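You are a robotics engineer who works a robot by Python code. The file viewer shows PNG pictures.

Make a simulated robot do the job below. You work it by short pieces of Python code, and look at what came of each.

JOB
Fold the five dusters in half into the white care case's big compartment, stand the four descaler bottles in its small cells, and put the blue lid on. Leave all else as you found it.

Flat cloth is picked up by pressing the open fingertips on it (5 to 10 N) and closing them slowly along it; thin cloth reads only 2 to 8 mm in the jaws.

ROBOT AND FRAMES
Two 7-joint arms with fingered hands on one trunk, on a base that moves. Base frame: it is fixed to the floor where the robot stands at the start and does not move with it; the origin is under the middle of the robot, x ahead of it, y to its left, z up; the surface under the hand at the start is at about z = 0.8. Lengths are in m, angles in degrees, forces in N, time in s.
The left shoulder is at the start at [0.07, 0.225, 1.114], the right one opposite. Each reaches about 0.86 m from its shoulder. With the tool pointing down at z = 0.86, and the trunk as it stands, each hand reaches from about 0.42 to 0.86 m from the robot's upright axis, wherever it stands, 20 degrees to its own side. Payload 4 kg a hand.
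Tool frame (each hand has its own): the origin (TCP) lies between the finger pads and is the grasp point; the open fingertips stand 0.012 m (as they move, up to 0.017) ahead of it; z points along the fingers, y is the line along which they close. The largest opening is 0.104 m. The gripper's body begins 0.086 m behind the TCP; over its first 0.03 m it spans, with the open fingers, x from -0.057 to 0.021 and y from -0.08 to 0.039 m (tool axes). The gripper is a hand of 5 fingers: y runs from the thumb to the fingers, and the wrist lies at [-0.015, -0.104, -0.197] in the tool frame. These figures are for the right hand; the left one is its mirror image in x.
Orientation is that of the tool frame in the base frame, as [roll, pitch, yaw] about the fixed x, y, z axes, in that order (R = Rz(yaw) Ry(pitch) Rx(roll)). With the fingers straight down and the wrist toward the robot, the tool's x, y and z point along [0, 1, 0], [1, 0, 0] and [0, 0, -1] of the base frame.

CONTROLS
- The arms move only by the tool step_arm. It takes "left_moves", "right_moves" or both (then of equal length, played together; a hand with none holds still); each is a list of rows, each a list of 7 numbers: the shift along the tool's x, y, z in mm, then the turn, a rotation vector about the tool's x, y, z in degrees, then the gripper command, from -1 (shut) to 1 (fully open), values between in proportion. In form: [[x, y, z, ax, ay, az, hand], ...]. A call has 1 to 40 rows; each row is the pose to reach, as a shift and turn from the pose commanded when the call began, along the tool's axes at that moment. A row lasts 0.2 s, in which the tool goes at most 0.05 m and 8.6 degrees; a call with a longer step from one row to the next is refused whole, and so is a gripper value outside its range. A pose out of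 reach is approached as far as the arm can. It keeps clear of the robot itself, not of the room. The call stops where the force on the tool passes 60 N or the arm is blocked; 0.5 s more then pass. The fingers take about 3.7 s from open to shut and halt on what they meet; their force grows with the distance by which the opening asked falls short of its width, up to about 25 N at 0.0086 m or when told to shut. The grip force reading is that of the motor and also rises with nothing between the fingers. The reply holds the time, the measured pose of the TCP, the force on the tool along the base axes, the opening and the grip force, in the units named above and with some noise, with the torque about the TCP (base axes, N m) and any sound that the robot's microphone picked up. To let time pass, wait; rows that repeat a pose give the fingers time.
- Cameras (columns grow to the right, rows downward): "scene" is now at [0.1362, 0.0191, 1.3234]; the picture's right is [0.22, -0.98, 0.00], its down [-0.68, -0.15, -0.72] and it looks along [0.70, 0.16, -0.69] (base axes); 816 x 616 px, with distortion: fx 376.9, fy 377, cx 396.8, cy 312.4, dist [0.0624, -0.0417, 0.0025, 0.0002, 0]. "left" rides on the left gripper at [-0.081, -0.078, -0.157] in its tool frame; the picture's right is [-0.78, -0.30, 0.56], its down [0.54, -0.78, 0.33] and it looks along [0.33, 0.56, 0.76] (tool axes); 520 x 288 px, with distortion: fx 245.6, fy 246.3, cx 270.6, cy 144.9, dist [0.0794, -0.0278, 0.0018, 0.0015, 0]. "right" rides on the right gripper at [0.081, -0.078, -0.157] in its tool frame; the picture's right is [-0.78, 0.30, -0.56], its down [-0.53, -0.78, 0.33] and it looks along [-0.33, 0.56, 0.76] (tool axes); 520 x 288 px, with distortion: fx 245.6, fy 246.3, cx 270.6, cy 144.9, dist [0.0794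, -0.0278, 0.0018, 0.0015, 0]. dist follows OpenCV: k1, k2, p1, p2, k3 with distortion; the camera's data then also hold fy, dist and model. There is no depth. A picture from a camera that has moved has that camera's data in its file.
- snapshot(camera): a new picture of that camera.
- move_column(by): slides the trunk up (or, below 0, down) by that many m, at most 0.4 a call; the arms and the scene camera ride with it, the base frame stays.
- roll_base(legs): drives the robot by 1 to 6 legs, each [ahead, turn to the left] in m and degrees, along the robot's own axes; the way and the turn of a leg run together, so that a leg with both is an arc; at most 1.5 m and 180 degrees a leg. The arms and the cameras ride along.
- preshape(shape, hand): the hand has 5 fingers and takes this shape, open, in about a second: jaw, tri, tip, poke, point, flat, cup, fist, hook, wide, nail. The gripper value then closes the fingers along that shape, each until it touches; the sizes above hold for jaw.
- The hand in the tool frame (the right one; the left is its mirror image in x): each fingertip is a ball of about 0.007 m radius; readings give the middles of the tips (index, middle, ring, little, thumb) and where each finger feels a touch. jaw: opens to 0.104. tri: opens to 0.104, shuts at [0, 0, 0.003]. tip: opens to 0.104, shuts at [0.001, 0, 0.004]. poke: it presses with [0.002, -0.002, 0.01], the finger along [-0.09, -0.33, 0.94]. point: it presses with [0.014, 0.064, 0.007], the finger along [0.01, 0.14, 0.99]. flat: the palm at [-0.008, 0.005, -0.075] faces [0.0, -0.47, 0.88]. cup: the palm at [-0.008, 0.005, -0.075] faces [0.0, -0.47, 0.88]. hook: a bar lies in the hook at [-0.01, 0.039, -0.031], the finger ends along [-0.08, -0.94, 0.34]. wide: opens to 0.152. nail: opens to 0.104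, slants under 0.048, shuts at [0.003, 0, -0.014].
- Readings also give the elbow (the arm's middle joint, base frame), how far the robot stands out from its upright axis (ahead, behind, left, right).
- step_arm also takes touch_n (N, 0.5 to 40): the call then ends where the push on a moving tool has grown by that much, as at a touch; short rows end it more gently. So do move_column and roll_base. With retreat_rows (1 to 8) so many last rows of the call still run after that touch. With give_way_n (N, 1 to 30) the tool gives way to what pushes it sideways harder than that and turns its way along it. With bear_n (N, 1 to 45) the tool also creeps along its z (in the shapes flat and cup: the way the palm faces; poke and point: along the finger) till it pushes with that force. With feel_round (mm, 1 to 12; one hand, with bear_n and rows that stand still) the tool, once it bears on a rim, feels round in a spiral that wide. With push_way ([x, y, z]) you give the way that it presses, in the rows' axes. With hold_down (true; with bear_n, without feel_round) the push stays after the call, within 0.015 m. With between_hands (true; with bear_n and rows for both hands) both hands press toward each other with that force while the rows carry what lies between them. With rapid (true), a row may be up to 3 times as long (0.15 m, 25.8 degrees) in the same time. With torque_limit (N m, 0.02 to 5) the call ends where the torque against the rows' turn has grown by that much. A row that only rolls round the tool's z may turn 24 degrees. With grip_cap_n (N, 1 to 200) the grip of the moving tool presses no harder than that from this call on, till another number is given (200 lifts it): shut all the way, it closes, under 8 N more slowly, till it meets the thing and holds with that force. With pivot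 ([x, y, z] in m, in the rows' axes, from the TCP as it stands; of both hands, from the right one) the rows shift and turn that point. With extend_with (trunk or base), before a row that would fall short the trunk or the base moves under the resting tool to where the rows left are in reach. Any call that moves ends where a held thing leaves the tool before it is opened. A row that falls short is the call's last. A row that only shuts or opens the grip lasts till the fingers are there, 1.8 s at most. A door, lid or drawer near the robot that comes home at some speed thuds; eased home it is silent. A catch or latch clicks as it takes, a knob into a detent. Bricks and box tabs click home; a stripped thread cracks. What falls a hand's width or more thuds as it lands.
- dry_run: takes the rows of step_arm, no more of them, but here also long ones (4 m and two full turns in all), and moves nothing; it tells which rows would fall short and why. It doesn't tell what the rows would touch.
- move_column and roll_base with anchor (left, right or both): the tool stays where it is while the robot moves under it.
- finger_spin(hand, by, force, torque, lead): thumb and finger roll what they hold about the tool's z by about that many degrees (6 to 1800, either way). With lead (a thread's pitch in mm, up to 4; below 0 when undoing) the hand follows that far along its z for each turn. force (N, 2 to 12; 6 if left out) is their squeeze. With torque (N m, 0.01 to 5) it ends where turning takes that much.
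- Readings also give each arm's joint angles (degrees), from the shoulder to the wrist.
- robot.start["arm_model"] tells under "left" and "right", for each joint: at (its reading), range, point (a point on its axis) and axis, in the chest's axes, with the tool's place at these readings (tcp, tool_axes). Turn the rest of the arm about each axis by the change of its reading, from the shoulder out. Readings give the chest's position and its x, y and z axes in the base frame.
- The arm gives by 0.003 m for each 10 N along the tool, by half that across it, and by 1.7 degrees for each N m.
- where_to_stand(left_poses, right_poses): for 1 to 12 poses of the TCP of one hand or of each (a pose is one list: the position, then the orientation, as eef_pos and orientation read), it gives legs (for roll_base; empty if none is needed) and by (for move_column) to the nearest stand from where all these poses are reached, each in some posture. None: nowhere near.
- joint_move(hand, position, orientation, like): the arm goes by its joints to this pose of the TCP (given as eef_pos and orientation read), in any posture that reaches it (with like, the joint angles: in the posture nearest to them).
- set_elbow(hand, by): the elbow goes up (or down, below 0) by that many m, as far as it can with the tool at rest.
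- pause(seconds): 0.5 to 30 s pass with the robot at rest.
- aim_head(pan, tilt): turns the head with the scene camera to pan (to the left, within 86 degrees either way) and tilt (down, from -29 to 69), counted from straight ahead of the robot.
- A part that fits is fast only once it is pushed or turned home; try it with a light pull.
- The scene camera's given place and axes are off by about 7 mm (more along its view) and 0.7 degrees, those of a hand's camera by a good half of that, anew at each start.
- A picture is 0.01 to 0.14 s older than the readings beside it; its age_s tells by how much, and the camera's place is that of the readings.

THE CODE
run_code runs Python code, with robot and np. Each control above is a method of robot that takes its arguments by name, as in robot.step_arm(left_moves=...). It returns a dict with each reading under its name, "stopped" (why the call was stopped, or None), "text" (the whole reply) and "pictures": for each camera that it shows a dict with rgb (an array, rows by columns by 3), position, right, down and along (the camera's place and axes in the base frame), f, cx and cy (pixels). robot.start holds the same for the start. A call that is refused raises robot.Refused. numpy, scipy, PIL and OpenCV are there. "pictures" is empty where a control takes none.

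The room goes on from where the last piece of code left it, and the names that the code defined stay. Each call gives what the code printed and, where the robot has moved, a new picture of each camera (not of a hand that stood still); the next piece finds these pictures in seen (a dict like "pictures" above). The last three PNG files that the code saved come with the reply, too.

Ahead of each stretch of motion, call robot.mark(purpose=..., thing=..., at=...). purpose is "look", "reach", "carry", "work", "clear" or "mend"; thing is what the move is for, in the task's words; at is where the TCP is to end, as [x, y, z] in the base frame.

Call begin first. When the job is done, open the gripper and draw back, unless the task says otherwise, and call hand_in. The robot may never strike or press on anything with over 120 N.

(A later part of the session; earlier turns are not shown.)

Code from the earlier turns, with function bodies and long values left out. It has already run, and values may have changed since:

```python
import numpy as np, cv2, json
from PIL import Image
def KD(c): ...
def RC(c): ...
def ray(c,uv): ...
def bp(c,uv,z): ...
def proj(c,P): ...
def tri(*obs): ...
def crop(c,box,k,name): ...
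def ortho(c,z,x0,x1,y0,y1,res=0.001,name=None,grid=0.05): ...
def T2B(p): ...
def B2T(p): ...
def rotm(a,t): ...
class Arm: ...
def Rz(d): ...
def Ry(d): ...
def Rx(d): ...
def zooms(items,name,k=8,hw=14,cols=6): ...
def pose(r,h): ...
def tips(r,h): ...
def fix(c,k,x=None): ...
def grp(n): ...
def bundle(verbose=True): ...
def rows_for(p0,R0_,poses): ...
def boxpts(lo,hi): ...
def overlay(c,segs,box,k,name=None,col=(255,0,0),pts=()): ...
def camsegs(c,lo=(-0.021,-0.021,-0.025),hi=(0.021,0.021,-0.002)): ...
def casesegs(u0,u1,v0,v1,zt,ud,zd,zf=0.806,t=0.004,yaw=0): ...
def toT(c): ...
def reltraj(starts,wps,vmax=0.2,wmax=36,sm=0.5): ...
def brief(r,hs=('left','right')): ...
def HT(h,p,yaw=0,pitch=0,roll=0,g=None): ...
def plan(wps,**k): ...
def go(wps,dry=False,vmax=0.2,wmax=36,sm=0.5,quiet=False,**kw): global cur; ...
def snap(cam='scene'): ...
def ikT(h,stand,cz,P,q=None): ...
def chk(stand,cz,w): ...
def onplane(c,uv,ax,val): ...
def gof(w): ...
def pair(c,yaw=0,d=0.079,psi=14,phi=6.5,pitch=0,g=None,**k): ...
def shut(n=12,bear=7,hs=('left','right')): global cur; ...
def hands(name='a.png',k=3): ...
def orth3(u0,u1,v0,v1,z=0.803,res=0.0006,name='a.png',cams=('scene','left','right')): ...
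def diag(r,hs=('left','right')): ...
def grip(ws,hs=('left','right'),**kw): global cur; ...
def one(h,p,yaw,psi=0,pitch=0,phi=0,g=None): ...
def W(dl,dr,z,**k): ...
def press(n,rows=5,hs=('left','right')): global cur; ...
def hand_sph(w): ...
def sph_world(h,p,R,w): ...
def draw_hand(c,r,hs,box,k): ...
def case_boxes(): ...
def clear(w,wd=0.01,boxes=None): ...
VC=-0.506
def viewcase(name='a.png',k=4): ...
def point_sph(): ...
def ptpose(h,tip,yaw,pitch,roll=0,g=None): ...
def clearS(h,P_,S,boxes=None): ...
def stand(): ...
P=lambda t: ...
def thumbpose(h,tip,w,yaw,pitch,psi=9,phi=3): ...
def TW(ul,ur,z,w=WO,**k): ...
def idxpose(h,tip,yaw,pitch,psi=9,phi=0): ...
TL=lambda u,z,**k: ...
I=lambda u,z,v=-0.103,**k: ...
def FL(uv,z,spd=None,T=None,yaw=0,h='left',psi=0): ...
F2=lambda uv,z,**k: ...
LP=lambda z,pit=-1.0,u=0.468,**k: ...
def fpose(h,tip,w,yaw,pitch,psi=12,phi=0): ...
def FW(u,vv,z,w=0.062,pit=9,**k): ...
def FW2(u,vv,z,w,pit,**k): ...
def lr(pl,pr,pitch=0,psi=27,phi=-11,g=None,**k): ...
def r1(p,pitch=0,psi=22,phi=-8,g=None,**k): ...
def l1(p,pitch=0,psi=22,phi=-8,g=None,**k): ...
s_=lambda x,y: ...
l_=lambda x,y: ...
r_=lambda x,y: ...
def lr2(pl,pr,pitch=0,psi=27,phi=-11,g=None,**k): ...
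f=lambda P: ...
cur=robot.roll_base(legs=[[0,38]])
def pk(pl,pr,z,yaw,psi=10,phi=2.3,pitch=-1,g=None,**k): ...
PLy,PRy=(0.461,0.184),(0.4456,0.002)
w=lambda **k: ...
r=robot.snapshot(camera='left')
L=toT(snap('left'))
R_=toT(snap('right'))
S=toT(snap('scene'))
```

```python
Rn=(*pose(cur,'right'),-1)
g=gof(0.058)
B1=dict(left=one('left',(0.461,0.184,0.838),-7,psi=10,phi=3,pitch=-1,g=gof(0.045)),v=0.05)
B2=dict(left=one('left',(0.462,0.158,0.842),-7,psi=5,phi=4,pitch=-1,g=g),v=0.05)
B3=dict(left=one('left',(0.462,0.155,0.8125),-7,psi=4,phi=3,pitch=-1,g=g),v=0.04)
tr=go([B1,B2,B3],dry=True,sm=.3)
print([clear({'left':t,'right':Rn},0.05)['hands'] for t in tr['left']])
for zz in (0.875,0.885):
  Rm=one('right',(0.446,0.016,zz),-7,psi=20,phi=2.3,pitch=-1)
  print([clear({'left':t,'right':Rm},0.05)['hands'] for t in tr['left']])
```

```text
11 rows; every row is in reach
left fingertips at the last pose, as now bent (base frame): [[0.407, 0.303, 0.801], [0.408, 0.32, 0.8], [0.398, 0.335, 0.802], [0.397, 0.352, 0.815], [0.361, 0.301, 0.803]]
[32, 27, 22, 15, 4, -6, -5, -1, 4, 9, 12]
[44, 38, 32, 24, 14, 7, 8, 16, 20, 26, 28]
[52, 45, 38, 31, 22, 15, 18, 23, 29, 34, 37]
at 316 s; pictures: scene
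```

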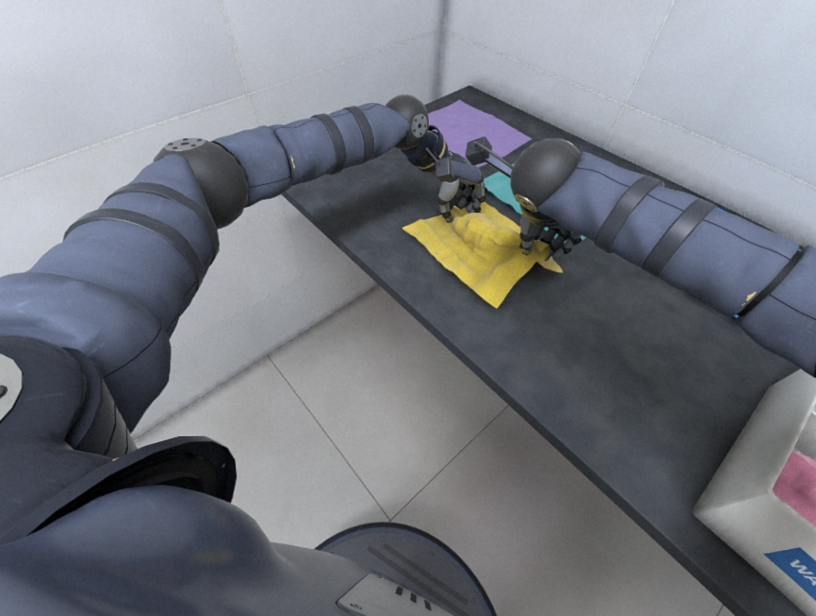

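```python
dz=0.0075
Rm=one('right',(0.446,0.014,0.876),-7,psi=18,phi=4,pitch=-1)
B1=dict(left=one('left',(0.461,0.184,0.834+dz),-7,psi=10,phi=5,pitch=-1,g=gof(0.045)),right=Rm,v=0.05)
B2=dict(left=one('left',(0.462,0.158,0.838+dz),-7,psi=7,phi=7,pitch=-1,g=g),right=Rm,v=0.05)
B3=dict(left=one('left',(0.462,0.155,0.8125+dz),-7,psi=4,phi=3,pitch=-1,g=g),right=Rm,v=0.04)
tr=go([B1,B2,B3],dry=True,sm=.3)
cl=[clear({'left':(a[0]-[0,0,dz],a[1]),'right':b},0.05)['hands'] for a,b in zip(tr['left'],tr['right'])];print(cl)
if min(cl)>8:
    robot.mark(purpose='mend',thing='yellow duster',at=list(map(float,T2B((0.462,0.155,0.8125)))))
    go([B1,B2,B3],sm=.3);diag(cur)
    orth3(0.27,0.62,-0.07,0.28,z=0.803,res=0.0006,name='a.png');hands('b.png',2)
```

```text
11 rows; every row is in reach
left fingertips at the last pose, as now bent (base frame): [[0.407, 0.303, 0.809], [0.408, 0.32, 0.808], [0.398, 0.335, 0.81], [0.397, 0.352, 0.822], [0.361, 0.301, 0.81]]
right fingertips at the last pose, as now bent (base frame): [[0.419, 0.176, 0.873], [0.428, 0.161, 0.872], [0.432, 0.144, 0.874], [0.442, 0.132, 0.886], [0.409, 0.165, 0.876]]
[40, 38, 38, 37, 31, 22, 17, 19, 25, 29, 31]
t 319.4 stopped None base [-0.113 -0.275] 20.2 chest 1.1151
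  left [0.4595 0.1572 0.8127] rpy(T) [ -3.2  -0.4 -11.2] F [ 0.6 -0.9  0.8] w 0.0576 gf 0.0 q [74.0, 38.4, -81.1, 67.2, 84.9, -47.0, -4.6] elb [0.05 0.23 1.04]
  right [0.4461 0.0143 0.8762] rpy(T) [ 3.3 -0.7 11. ] F [-0.4 -1.8 -2.3] w 0.0056 gf 11.7 q [84.7, 2.1, -90.5, 73.4, 47.9, -79.9, 85.8] elb [ 0.34 -0.34  1.08]
   left joints allow a turn about the tool's z of: [50.0, -130.0] | right joints allow a turn about the tool's z of: [50.0, -120.0]
   left z 0.8127 w 0.0576 gf 0.0 Ftool [-0.8  0.8 -0.8] Mtool [ 0.09 -0.04 -0.13] tip z [0.8088 0.8094 0.8101 0.8233 0.8092] y [ 0.0359  0.0365  0.0372  0.0382 -0.0366] None
   right z 0.8762 w 0.0056 gf 11.7 Ftool [-1.8 -0.8  2.2] Mtool [-0.21  0.29 -0.22] tip z [0.8721 0.873  0.8749 0.8856 0.8748] y [ 0.0095  0.0079  0.0035  0.0059 -0.0049] None
at 319 s; pictures: scene, right, left, a.png, b.png
```

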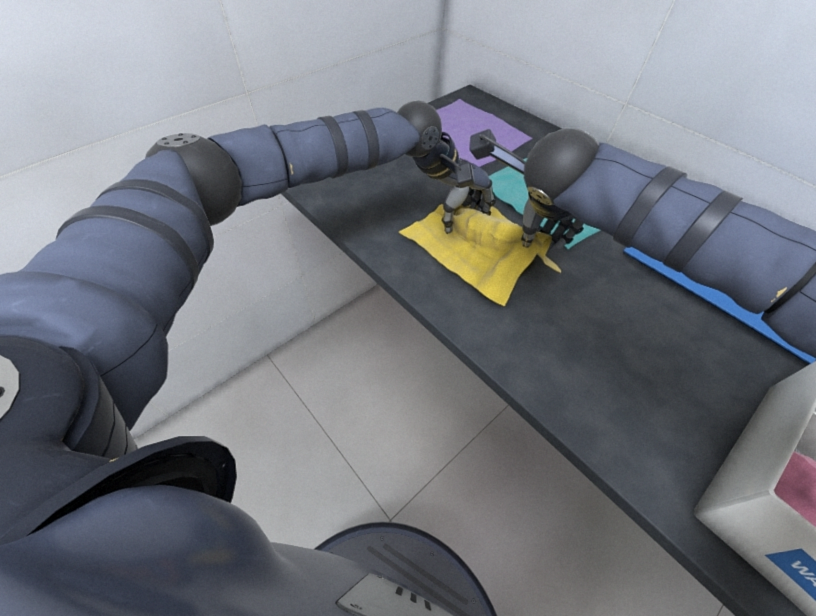

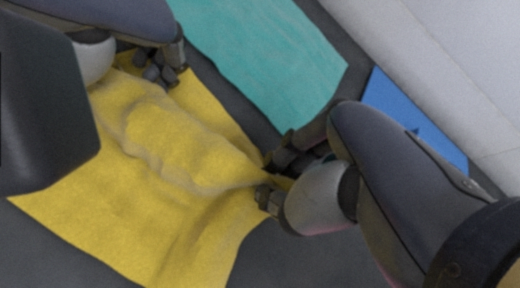

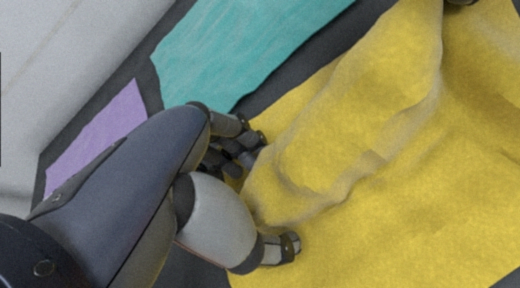

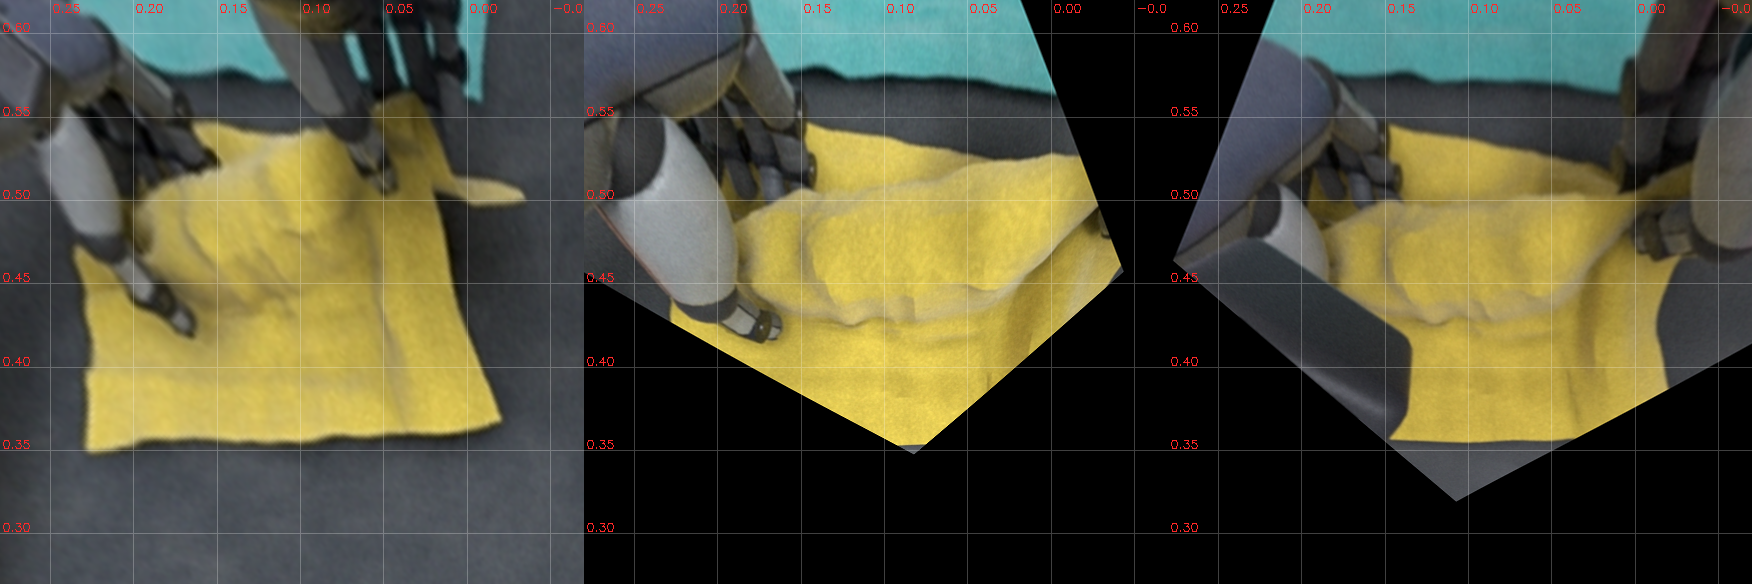

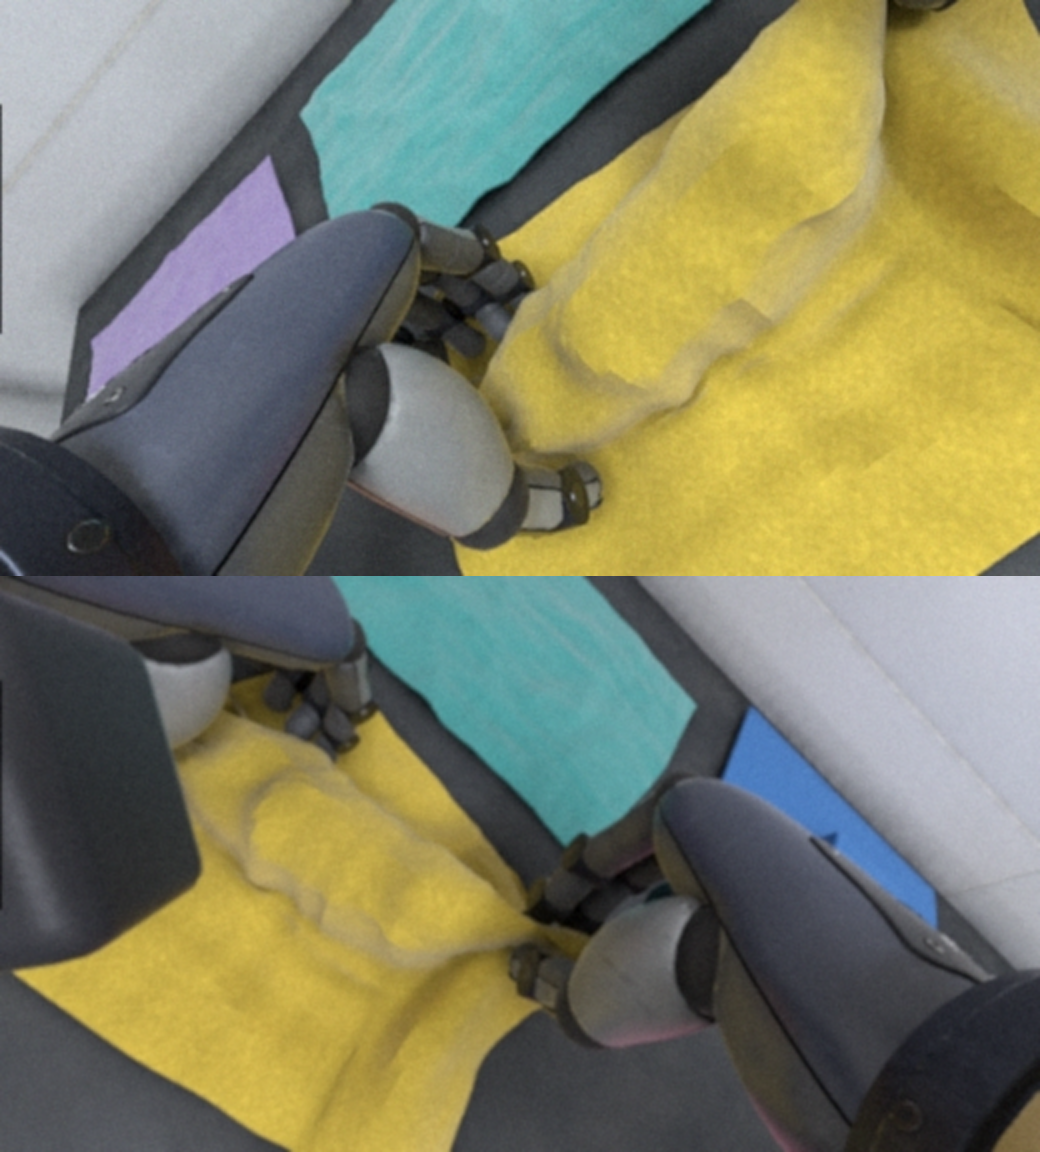

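```python
robot.mark(purpose='work',thing='yellow duster',at=list(map(float,T2B((0.46,0.157,0.8125)))))
grip([0.05,0.04,0.03,0.02,0.01,0,0],hs=('left',),grip_cap_n=12)
orth3(0.27,0.62,-0.07,0.28,z=0.803,res=0.0006,name='a.png');hands('b.png',2)
```

```text
321.5 None
   left z 0.8128 w 0.0152 gf 12.1 Ftool [-1.1  1.1 -1.2] Mtool [ 0.08 -0.05 -0.13] tip z [0.8103 0.8098 0.8115 0.8226 0.8136] y [ 0.0112  0.0129  0.0112  0.0131 -0.0037] None
at 322 s; pictures: scene, left, a.png, b.png
```

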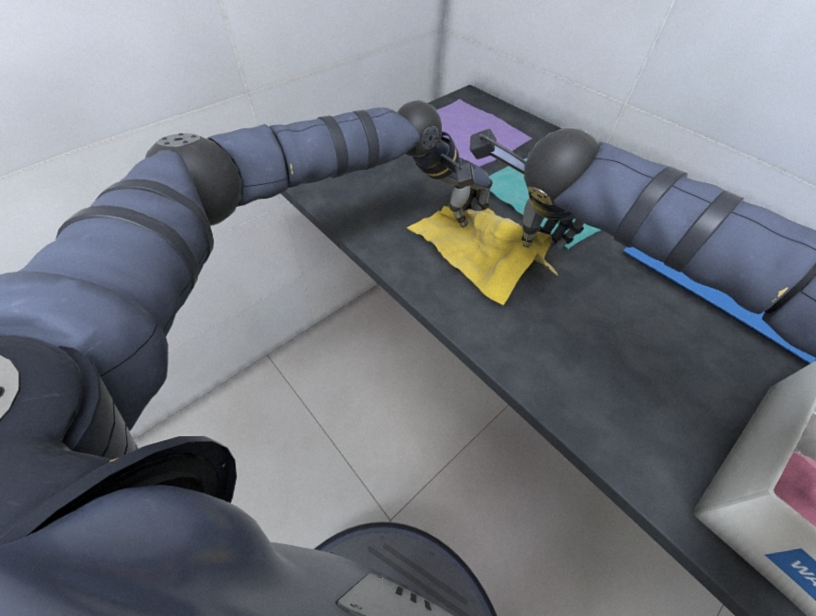

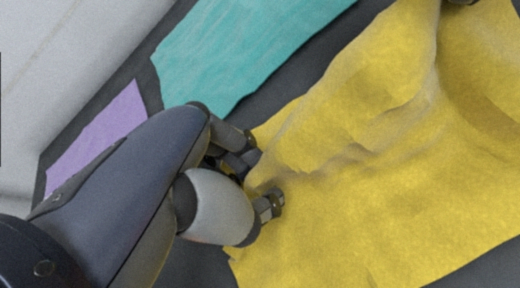

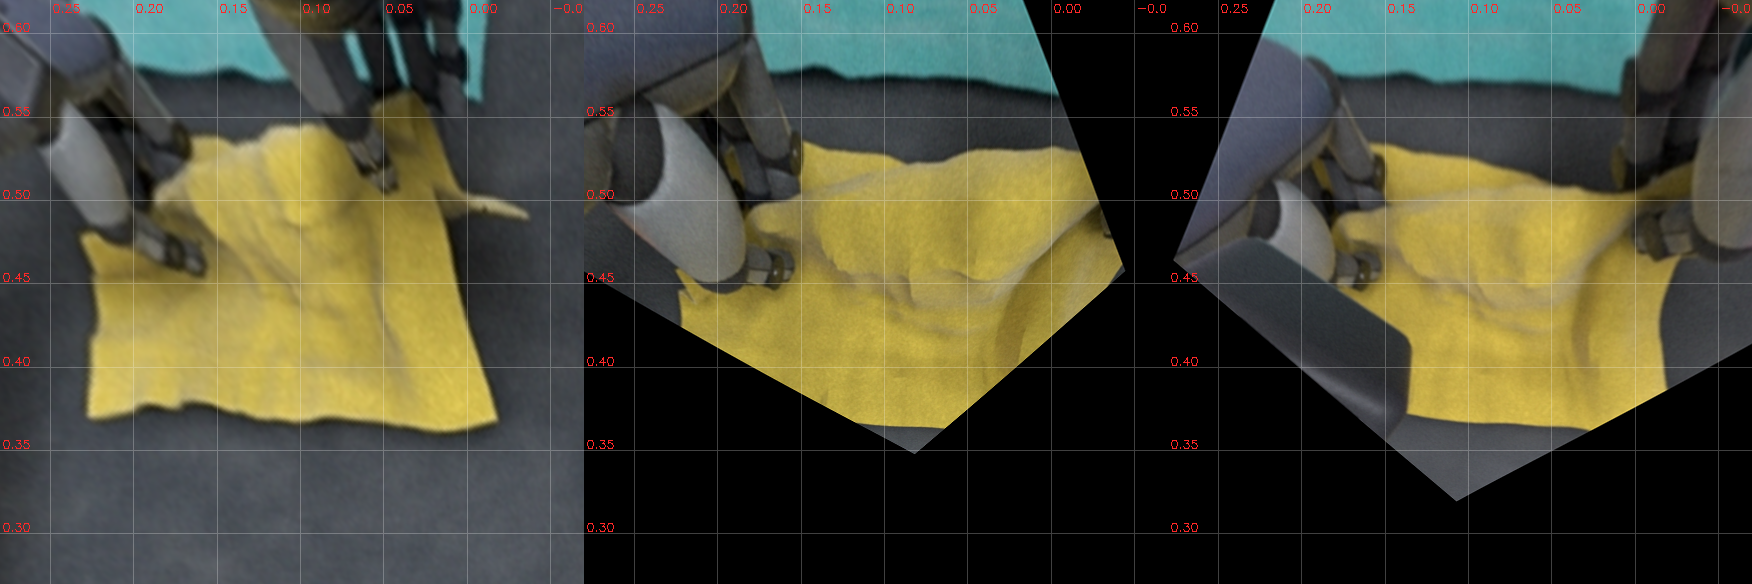

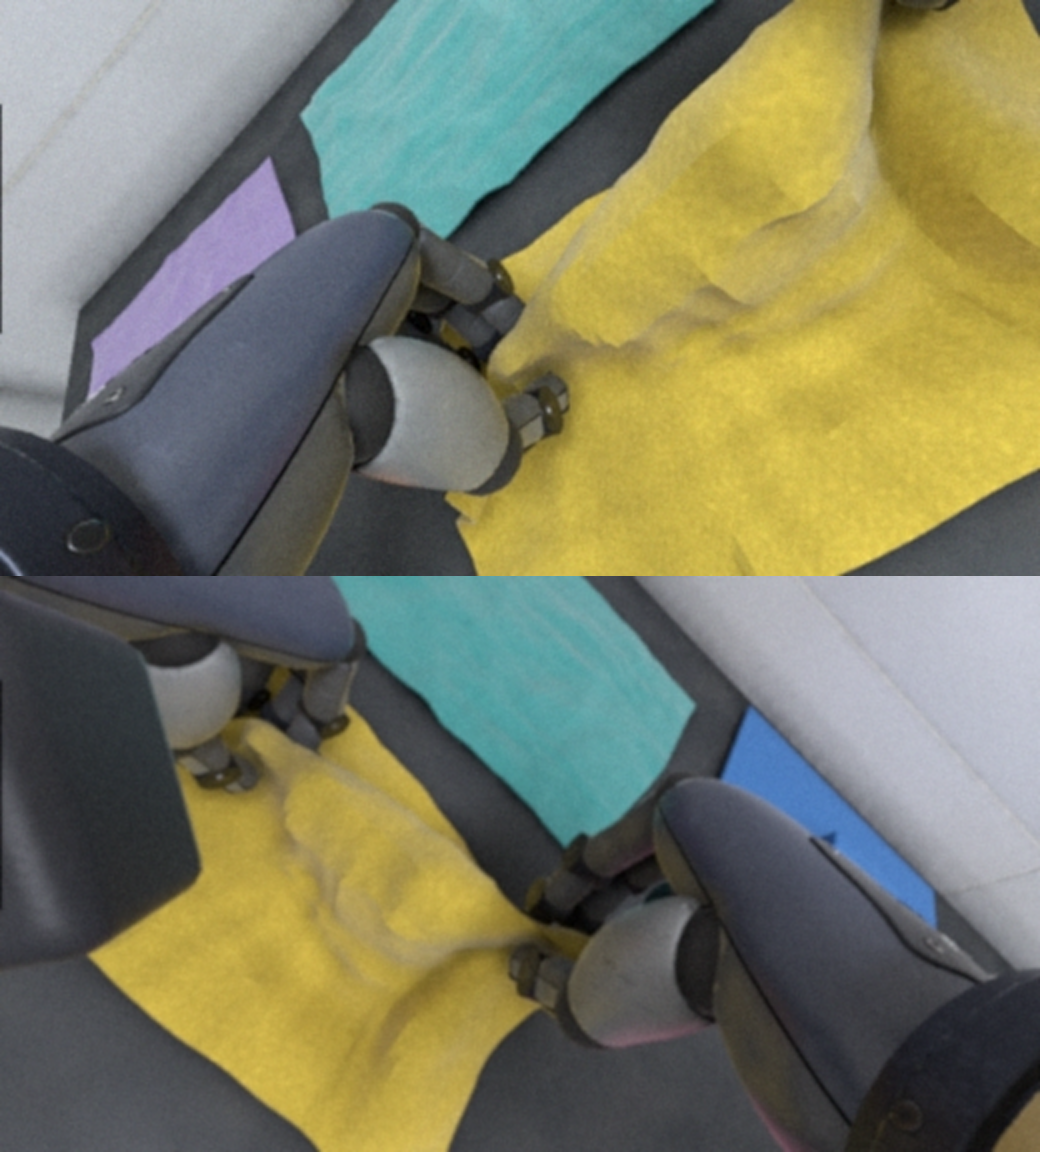

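```python
def lr3(c,yaw,d,psi,phi,pitch=0,dz=0,g=None,**k):
    f=lambda x:x if np.ndim(x) else (x,x)
    pt,ps,ph=f(pitch),f(psi),f(phi);c=np.array(c,float);o=Rz(yaw)@[0,d,0]+[0,0,dz/2]
    return dict(left=one('left',c+o,yaw,psi=ps[0],phi=ph[0],pitch=pt[0],g=g),right=one('right',c-o,yaw,psi=ps[1],phi=ph[1],pitch=pt[1],g=g),**k)
C1=lr3((0.453,0.086,0.875),-5,0.075,psi=(14,19),phi=(8,5),pitch=-1,dz=-0.04,v=0.05)
C2=lr3((0.453,0.086,0.93),-4,0.077,psi=(16,18),phi=(9,5),pitch=-1,v=0.08)
C3=lr3((0.453,0.075,1.03),0,0.078,psi=(16,18),phi=(9,4),pitch=0,v=0.12)
tr=go([C1,C2,C3],dry=True,sm=.4)
cl=[clear({h:tr[h][i] for h in tr})['hands'] for i in range(len(tr['left']))];print(cl)
if min(cl)>8:
    robot.mark(purpose='carry',thing='yellow duster',at=list(map(float,T2B((0.40,VC,0.86)))))
    go([C1,C2,C3],sm=.4)
    S=toT(snap('scene'));L=toT(snap('left'));R_=toT(snap('right'))
    Image.fromarray(overlay(S,[],(340,100,580,280),6)).save('a.png');hands('b.png',2)
```

```text
16 rows; every row is in reach
left fingertips at the last pose, as now bent (base frame): [[0.384, 0.293, 1.027], [0.385, 0.309, 1.025], [0.38, 0.325, 1.025], [0.38, 0.343, 1.035], [0.37, 0.296, 1.03]]
right fingertips at the last pose, as now bent (base frame): [[0.43, 0.162, 1.027], [0.44, 0.148, 1.026], [0.448, 0.132, 1.028], [0.458, 0.122, 1.039], [0.422, 0.15, 1.029]]
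[29, 30, 29, 30, 34, 36, 36, 37, 38, 39, 40, 40, 40, 40, 40, 40]
t 325.8 stopped None base [-0.113 -0.275] 20.2 chest 1.116
  left [0.4527 0.1521 1.0291] rpy(T) [ -8.9   0.1 -15.6] F [ 0.5 -0.5 -2.1] w 0.0068 gf 12.2 q [93.4, 37.4, -75.1, 62.5, 98.9, -71.2, -8.4] elb [0.07 0.23 1.14]
  right [ 0.4531 -0.0039  1.0307] rpy(T) [ 4.4 -0.1 18.1] F [ 0.6  0.4 -1.1] w 0.0056 gf 12.2 q [97.2, 6.7, -80.3, 75.3, 60.6, -85.5, 70.9] elb [ 0.34 -0.37  1.16]
   left joints allow a turn about the tool's z of: [40.0, -120.0] | right joints allow a turn about the tool's z of: [60.0, -110.0]
at 327 s; pictures: scene, right, left, a.png, b.png
```

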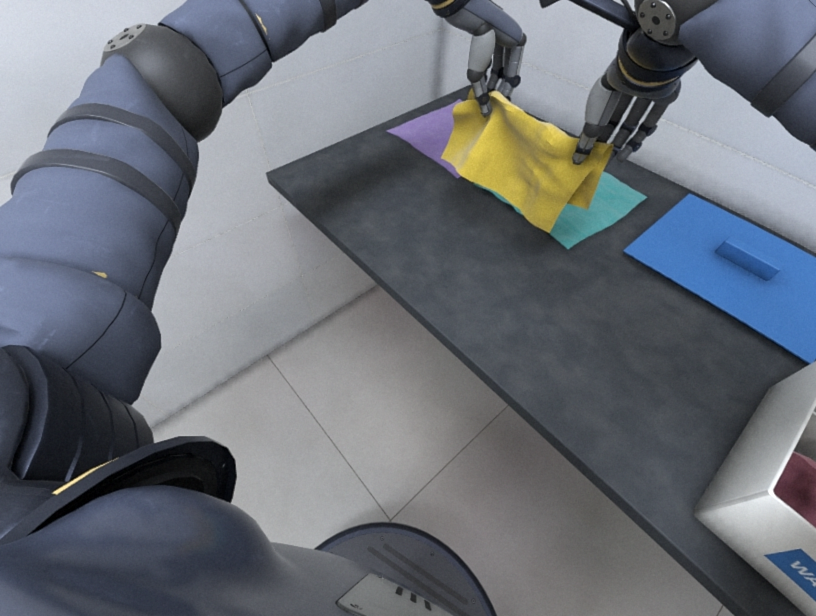

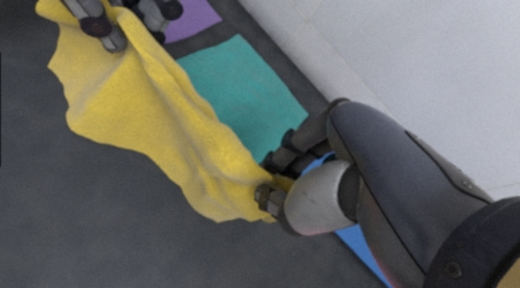

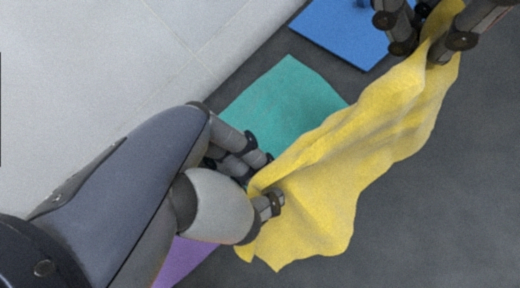

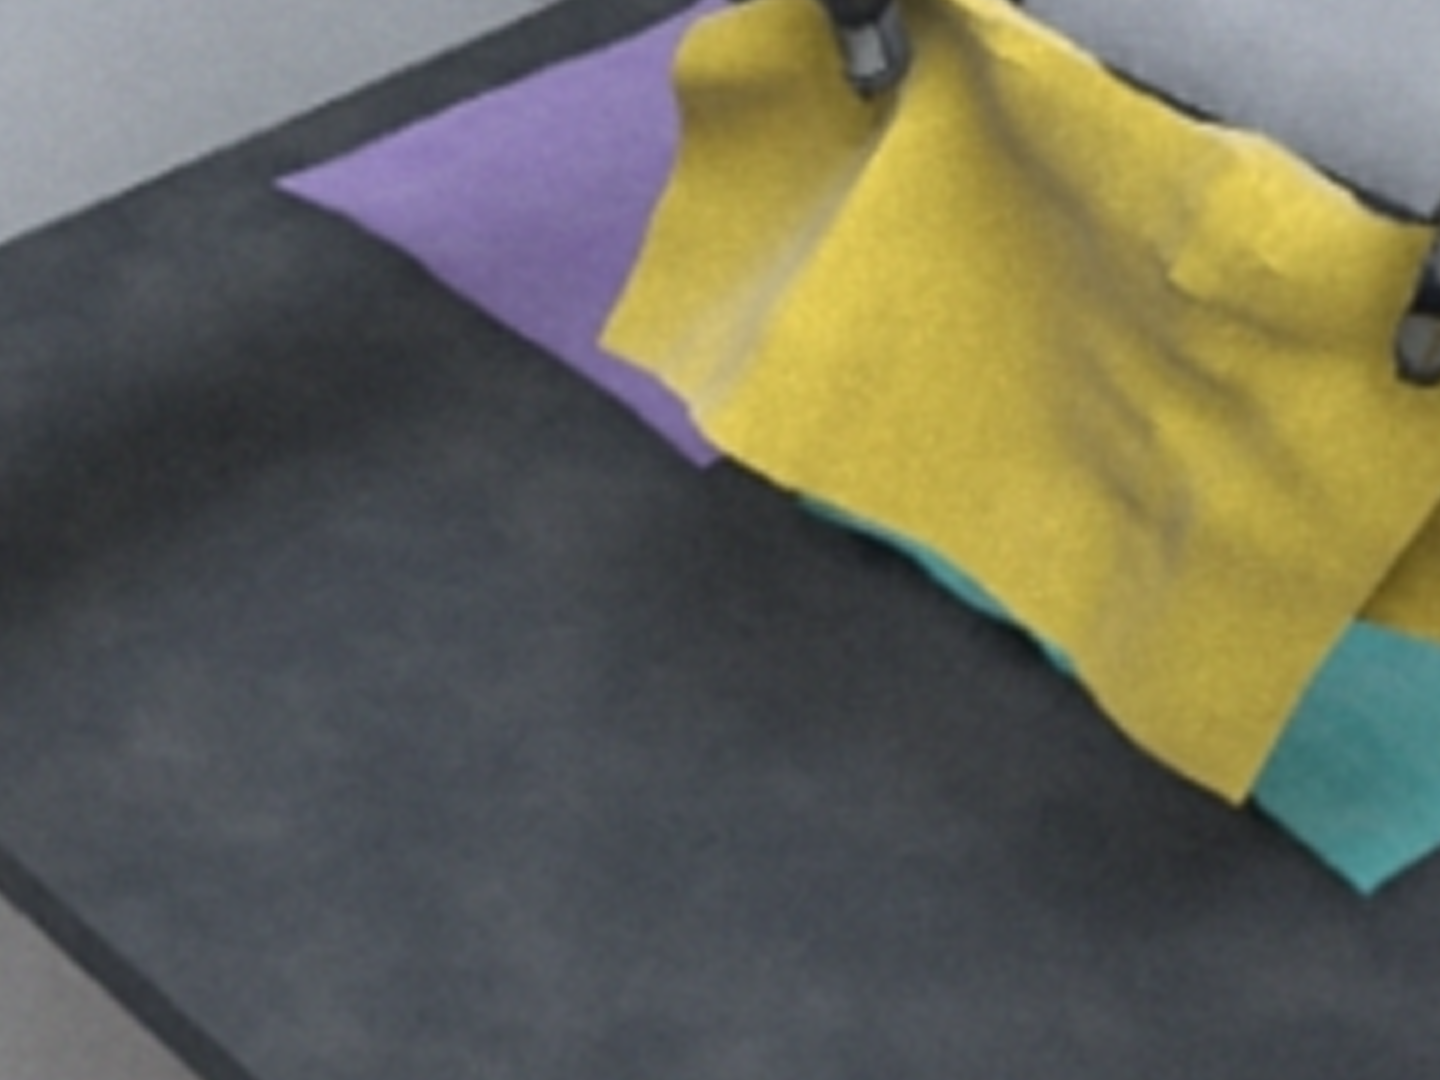

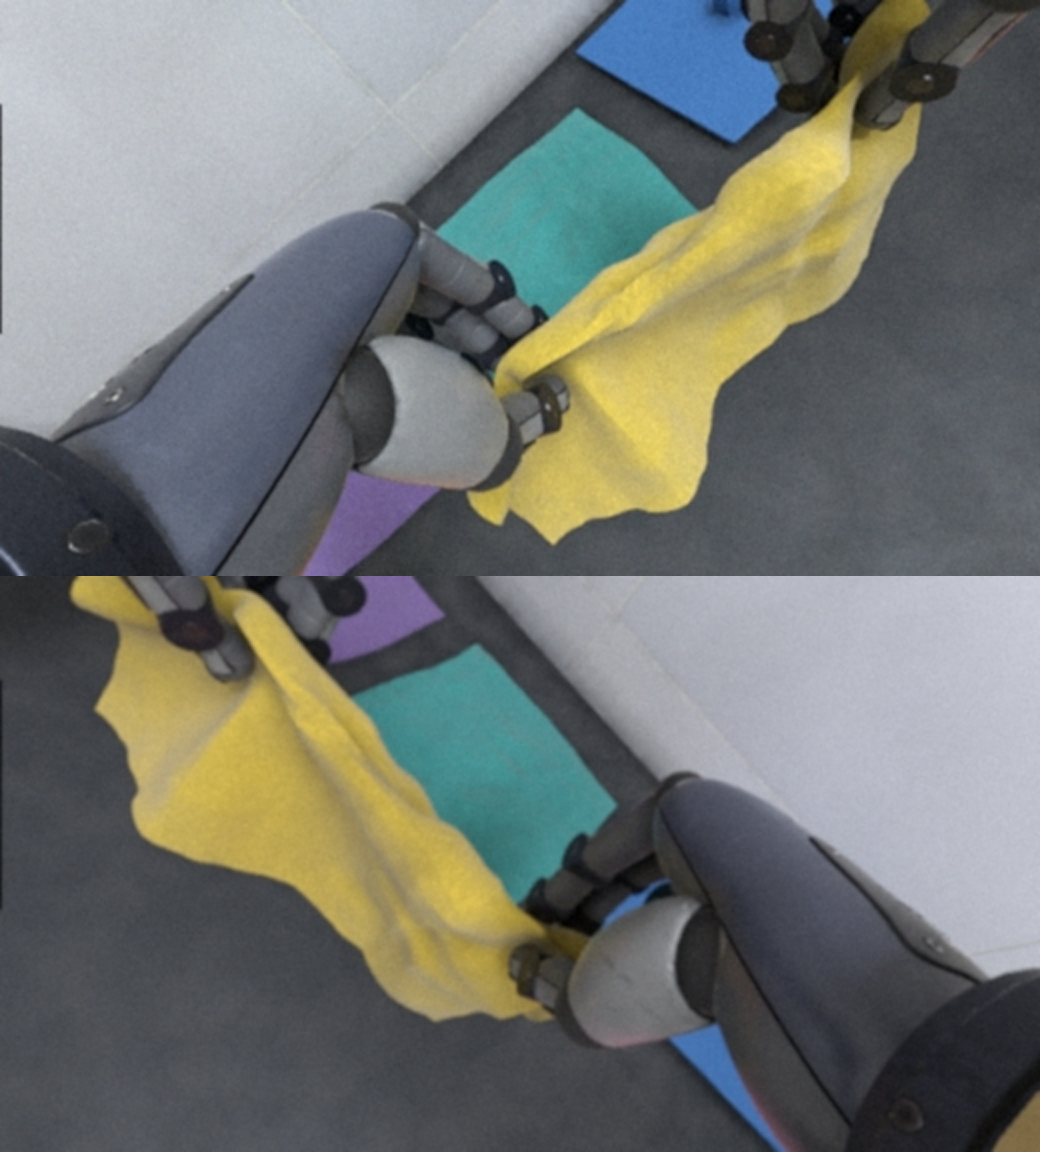

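```python
s_=lambda x,y:(S,(340+x/6,100+y/6));l_=lambda x,y:(L,(x/2,y/2));r_=lambda x,y:(R_,(x/2,(y-576)/2))
print('near L',tri(s_(600,345),l_(553,545),r_(95,710)))
print('near bulge',tri(s_(705,435),l_(690,505),r_(138,825)))
print('near R',tri(s_(1243,805),r_(435,1022)))
print('near mid',tri(l_(722,388),r_(295,887)),tri(l_(785,327),r_(362,955)))
print('far R',tri((S,(587,209)),r_(548,1020)))
print('left fold end',tri(s_(680,40),l_(500,525),r_(72,595)))
Image.fromarray(overlay(S,[],(430,70,660,250),6)).save('a.png')
```

```text
near L (array([0.4345, 0.218 , 0.9278]), [0.0012, 0.0012, 0.0022])
near bulge (array([0.4041, 0.1481, 0.9492]), [0.0019, 0.0021, 0.0028])
near R (array([ 0.446 , -0.0091,  0.9068]), [0.002, 0.002])
near mid (array([0.4414, 0.0965, 0.9173]), [0.0015, 0.0015]) (array([0.4468, 0.0462, 0.9021]), [0.0002, 0.0002])
far R (array([ 0.4655, -0.041 ,  0.9654]), [0.0056, 0.0056])
left fold end (array([0.4283, 0.197 , 1.0209]), [0.002, 0.002, 0.0035])
at 327 s; pictures: a.png
```

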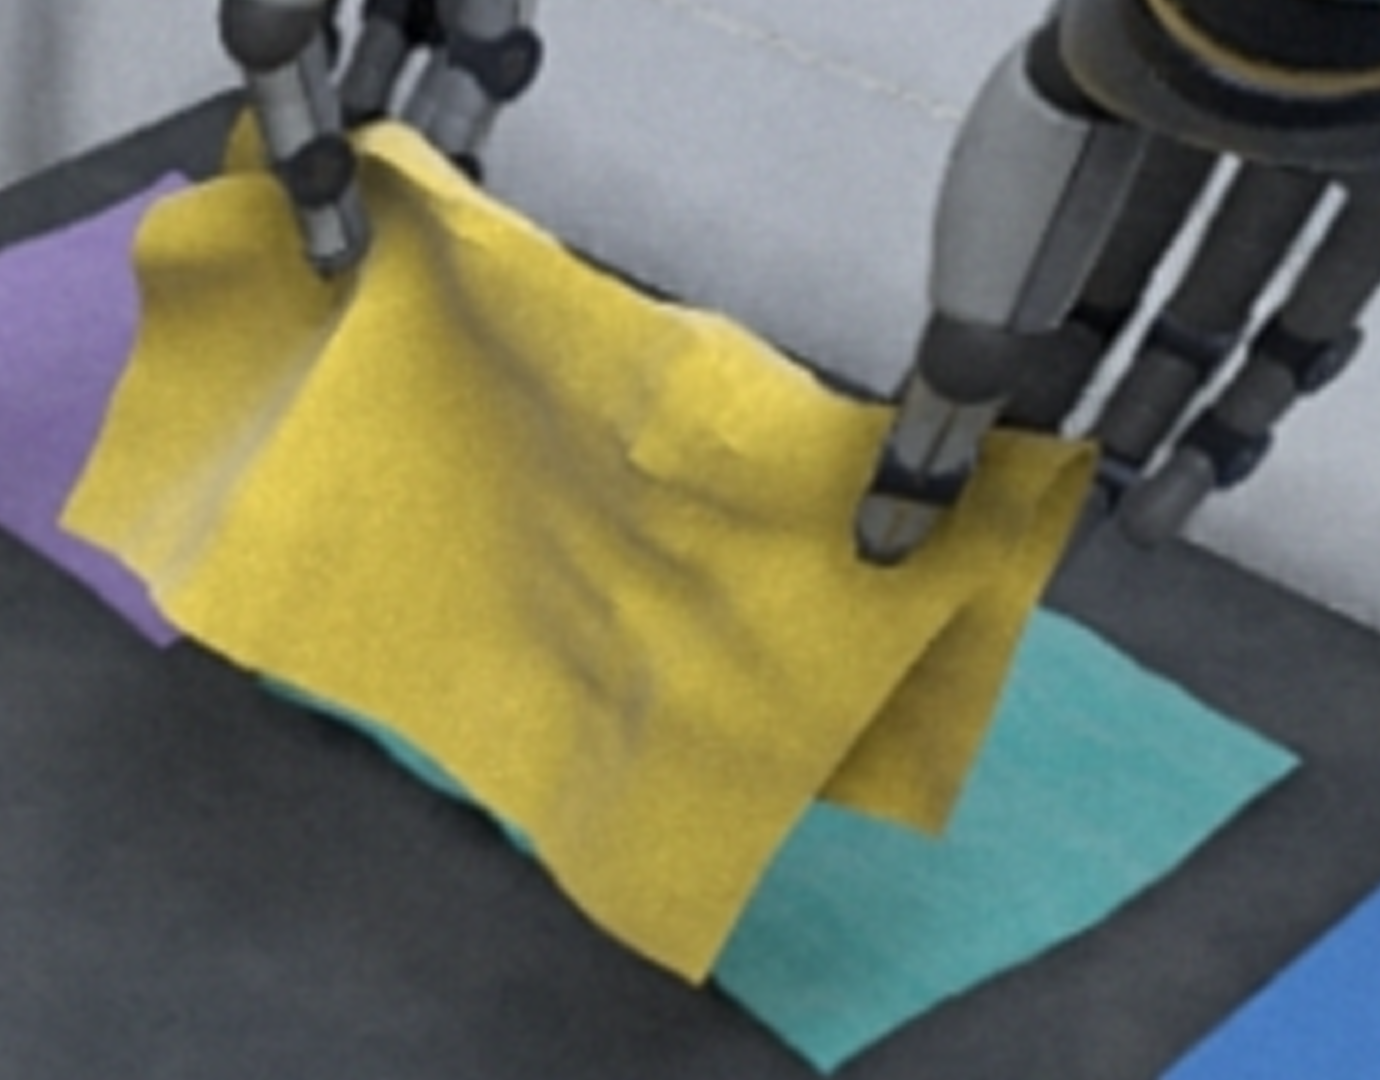

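```python
def about(p,ang,b=None):
    b=np.array([*(b or stand())[:2],0]);return b+Rz(ang)@(np.array(p,float)-b)
turn=-38.3
cT=(0.465,-0.525,1.06)
D1=lr3(about((0.465,-0.525,1.05),-turn)*0.5+np.array([0.453,0.075,1.05])*0.5,-turn/2,0.078,psi=(18,20),phi=(9,0))
D2=lr3(about(cT,-turn),-turn,0.078,psi=(20,22),phi=(9,-3))
tr=go([D1,D2],dry=True,sm=.5)
print([clear({h:tr[h][i] for h in tr})['hands'] for i in range(len(tr['left']))])
for w in [lr3((0.45,-0.525,0.91),0,0.078,psi=(22,26),phi=(8,-10)),lr3((0.38,-0.525,0.857),0,0.078,psi=(22,26),phi=(8,-10),pitch=-10),lr3((0.36,-0.525,0.885),0,0.078,psi=(22,26),phi=(8,-10),pitch=-6)]: print(clear(w),clear(w,0.03))
go([D1,D2],sm=.5,quiet=True)
cur=robot.roll_base(legs=[[0,turn]]);brief(cur)
S=toT(snap('scene'));L=toT(snap('left'));R_=toT(snap('right'))
Image.fromarray(overlay(S,[],(490,130,816,410),4)).save('a.png');hands('b.png',2)
```

```text
9 rows; every row is in reach
left fingertips at the last pose, as now bent (base frame): [[0.45, 0.105, 1.057], [0.438, 0.117, 1.055], [0.426, 0.129, 1.056], [0.416, 0.143, 1.065], [0.436, 0.101, 1.06]]
right fingertips at the last pose, as now bent (base frame): [[0.567, 0.033, 1.056], [0.584, 0.029, 1.058], [0.6, 0.022, 1.062], [0.613, 0.022, 1.074], [0.569, 0.018, 1.059]]
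[39, 38, 37, 37, 37, 37, 38, 40, 40]
{'near': 96, 'far': 43, 'R': 10, 'L': 41, 'div': 31, 'floor': 93, 'hands': 41} {'near': 92, 'far': 39, 'R': 14, 'L': 45, 'div': 29, 'floor': 93, 'hands': 41}
{'near': 7, 'far': 112, 'R': 8, 'L': 28, 'div': 51, 'floor': 39, 'hands': 41} {'near': 6, 'far': 108, 'R': 12, 'L': 28, 'div': 46, 'floor': 37, 'hands': 41}
{'near': -1, 'far': 129, 'R': 8, 'L': 41, 'div': 78, 'floor': 68, 'hands': 41} {'near': -5, 'far': 126, 'R': 12, 'L': 43, 'div': 72, 'floor': 67, 'hands': 41}
t 331.8 stopped None base [-0.115 -0.277] -18.7 chest 1.1161
  left [ 0.4638 -0.4524  1.0602] rpy(T) [ -8.9  -0.1 -20.3] F [ 0.8 -2.5 -1.6] w 0.0068 gf 11.9 q [104.5, 24.0, -85.7, 90.4, 72.5, -77.6, 70.0] elb [ 0.34 -0.07  1.2 ]
  right [ 0.4637 -0.6092  1.0599] rpy(T) [-3.1 -0.1 21.6] F [-0.1  0.4  0. ] w 0.0056 gf 11.9 q [94.2, 33.0, -70.8, 76.8, 83.5, -74.8, 2.7] elb [ 0.1  -0.76  1.14]
at 332 s; pictures: scene, right, left, a.png, b.png
```

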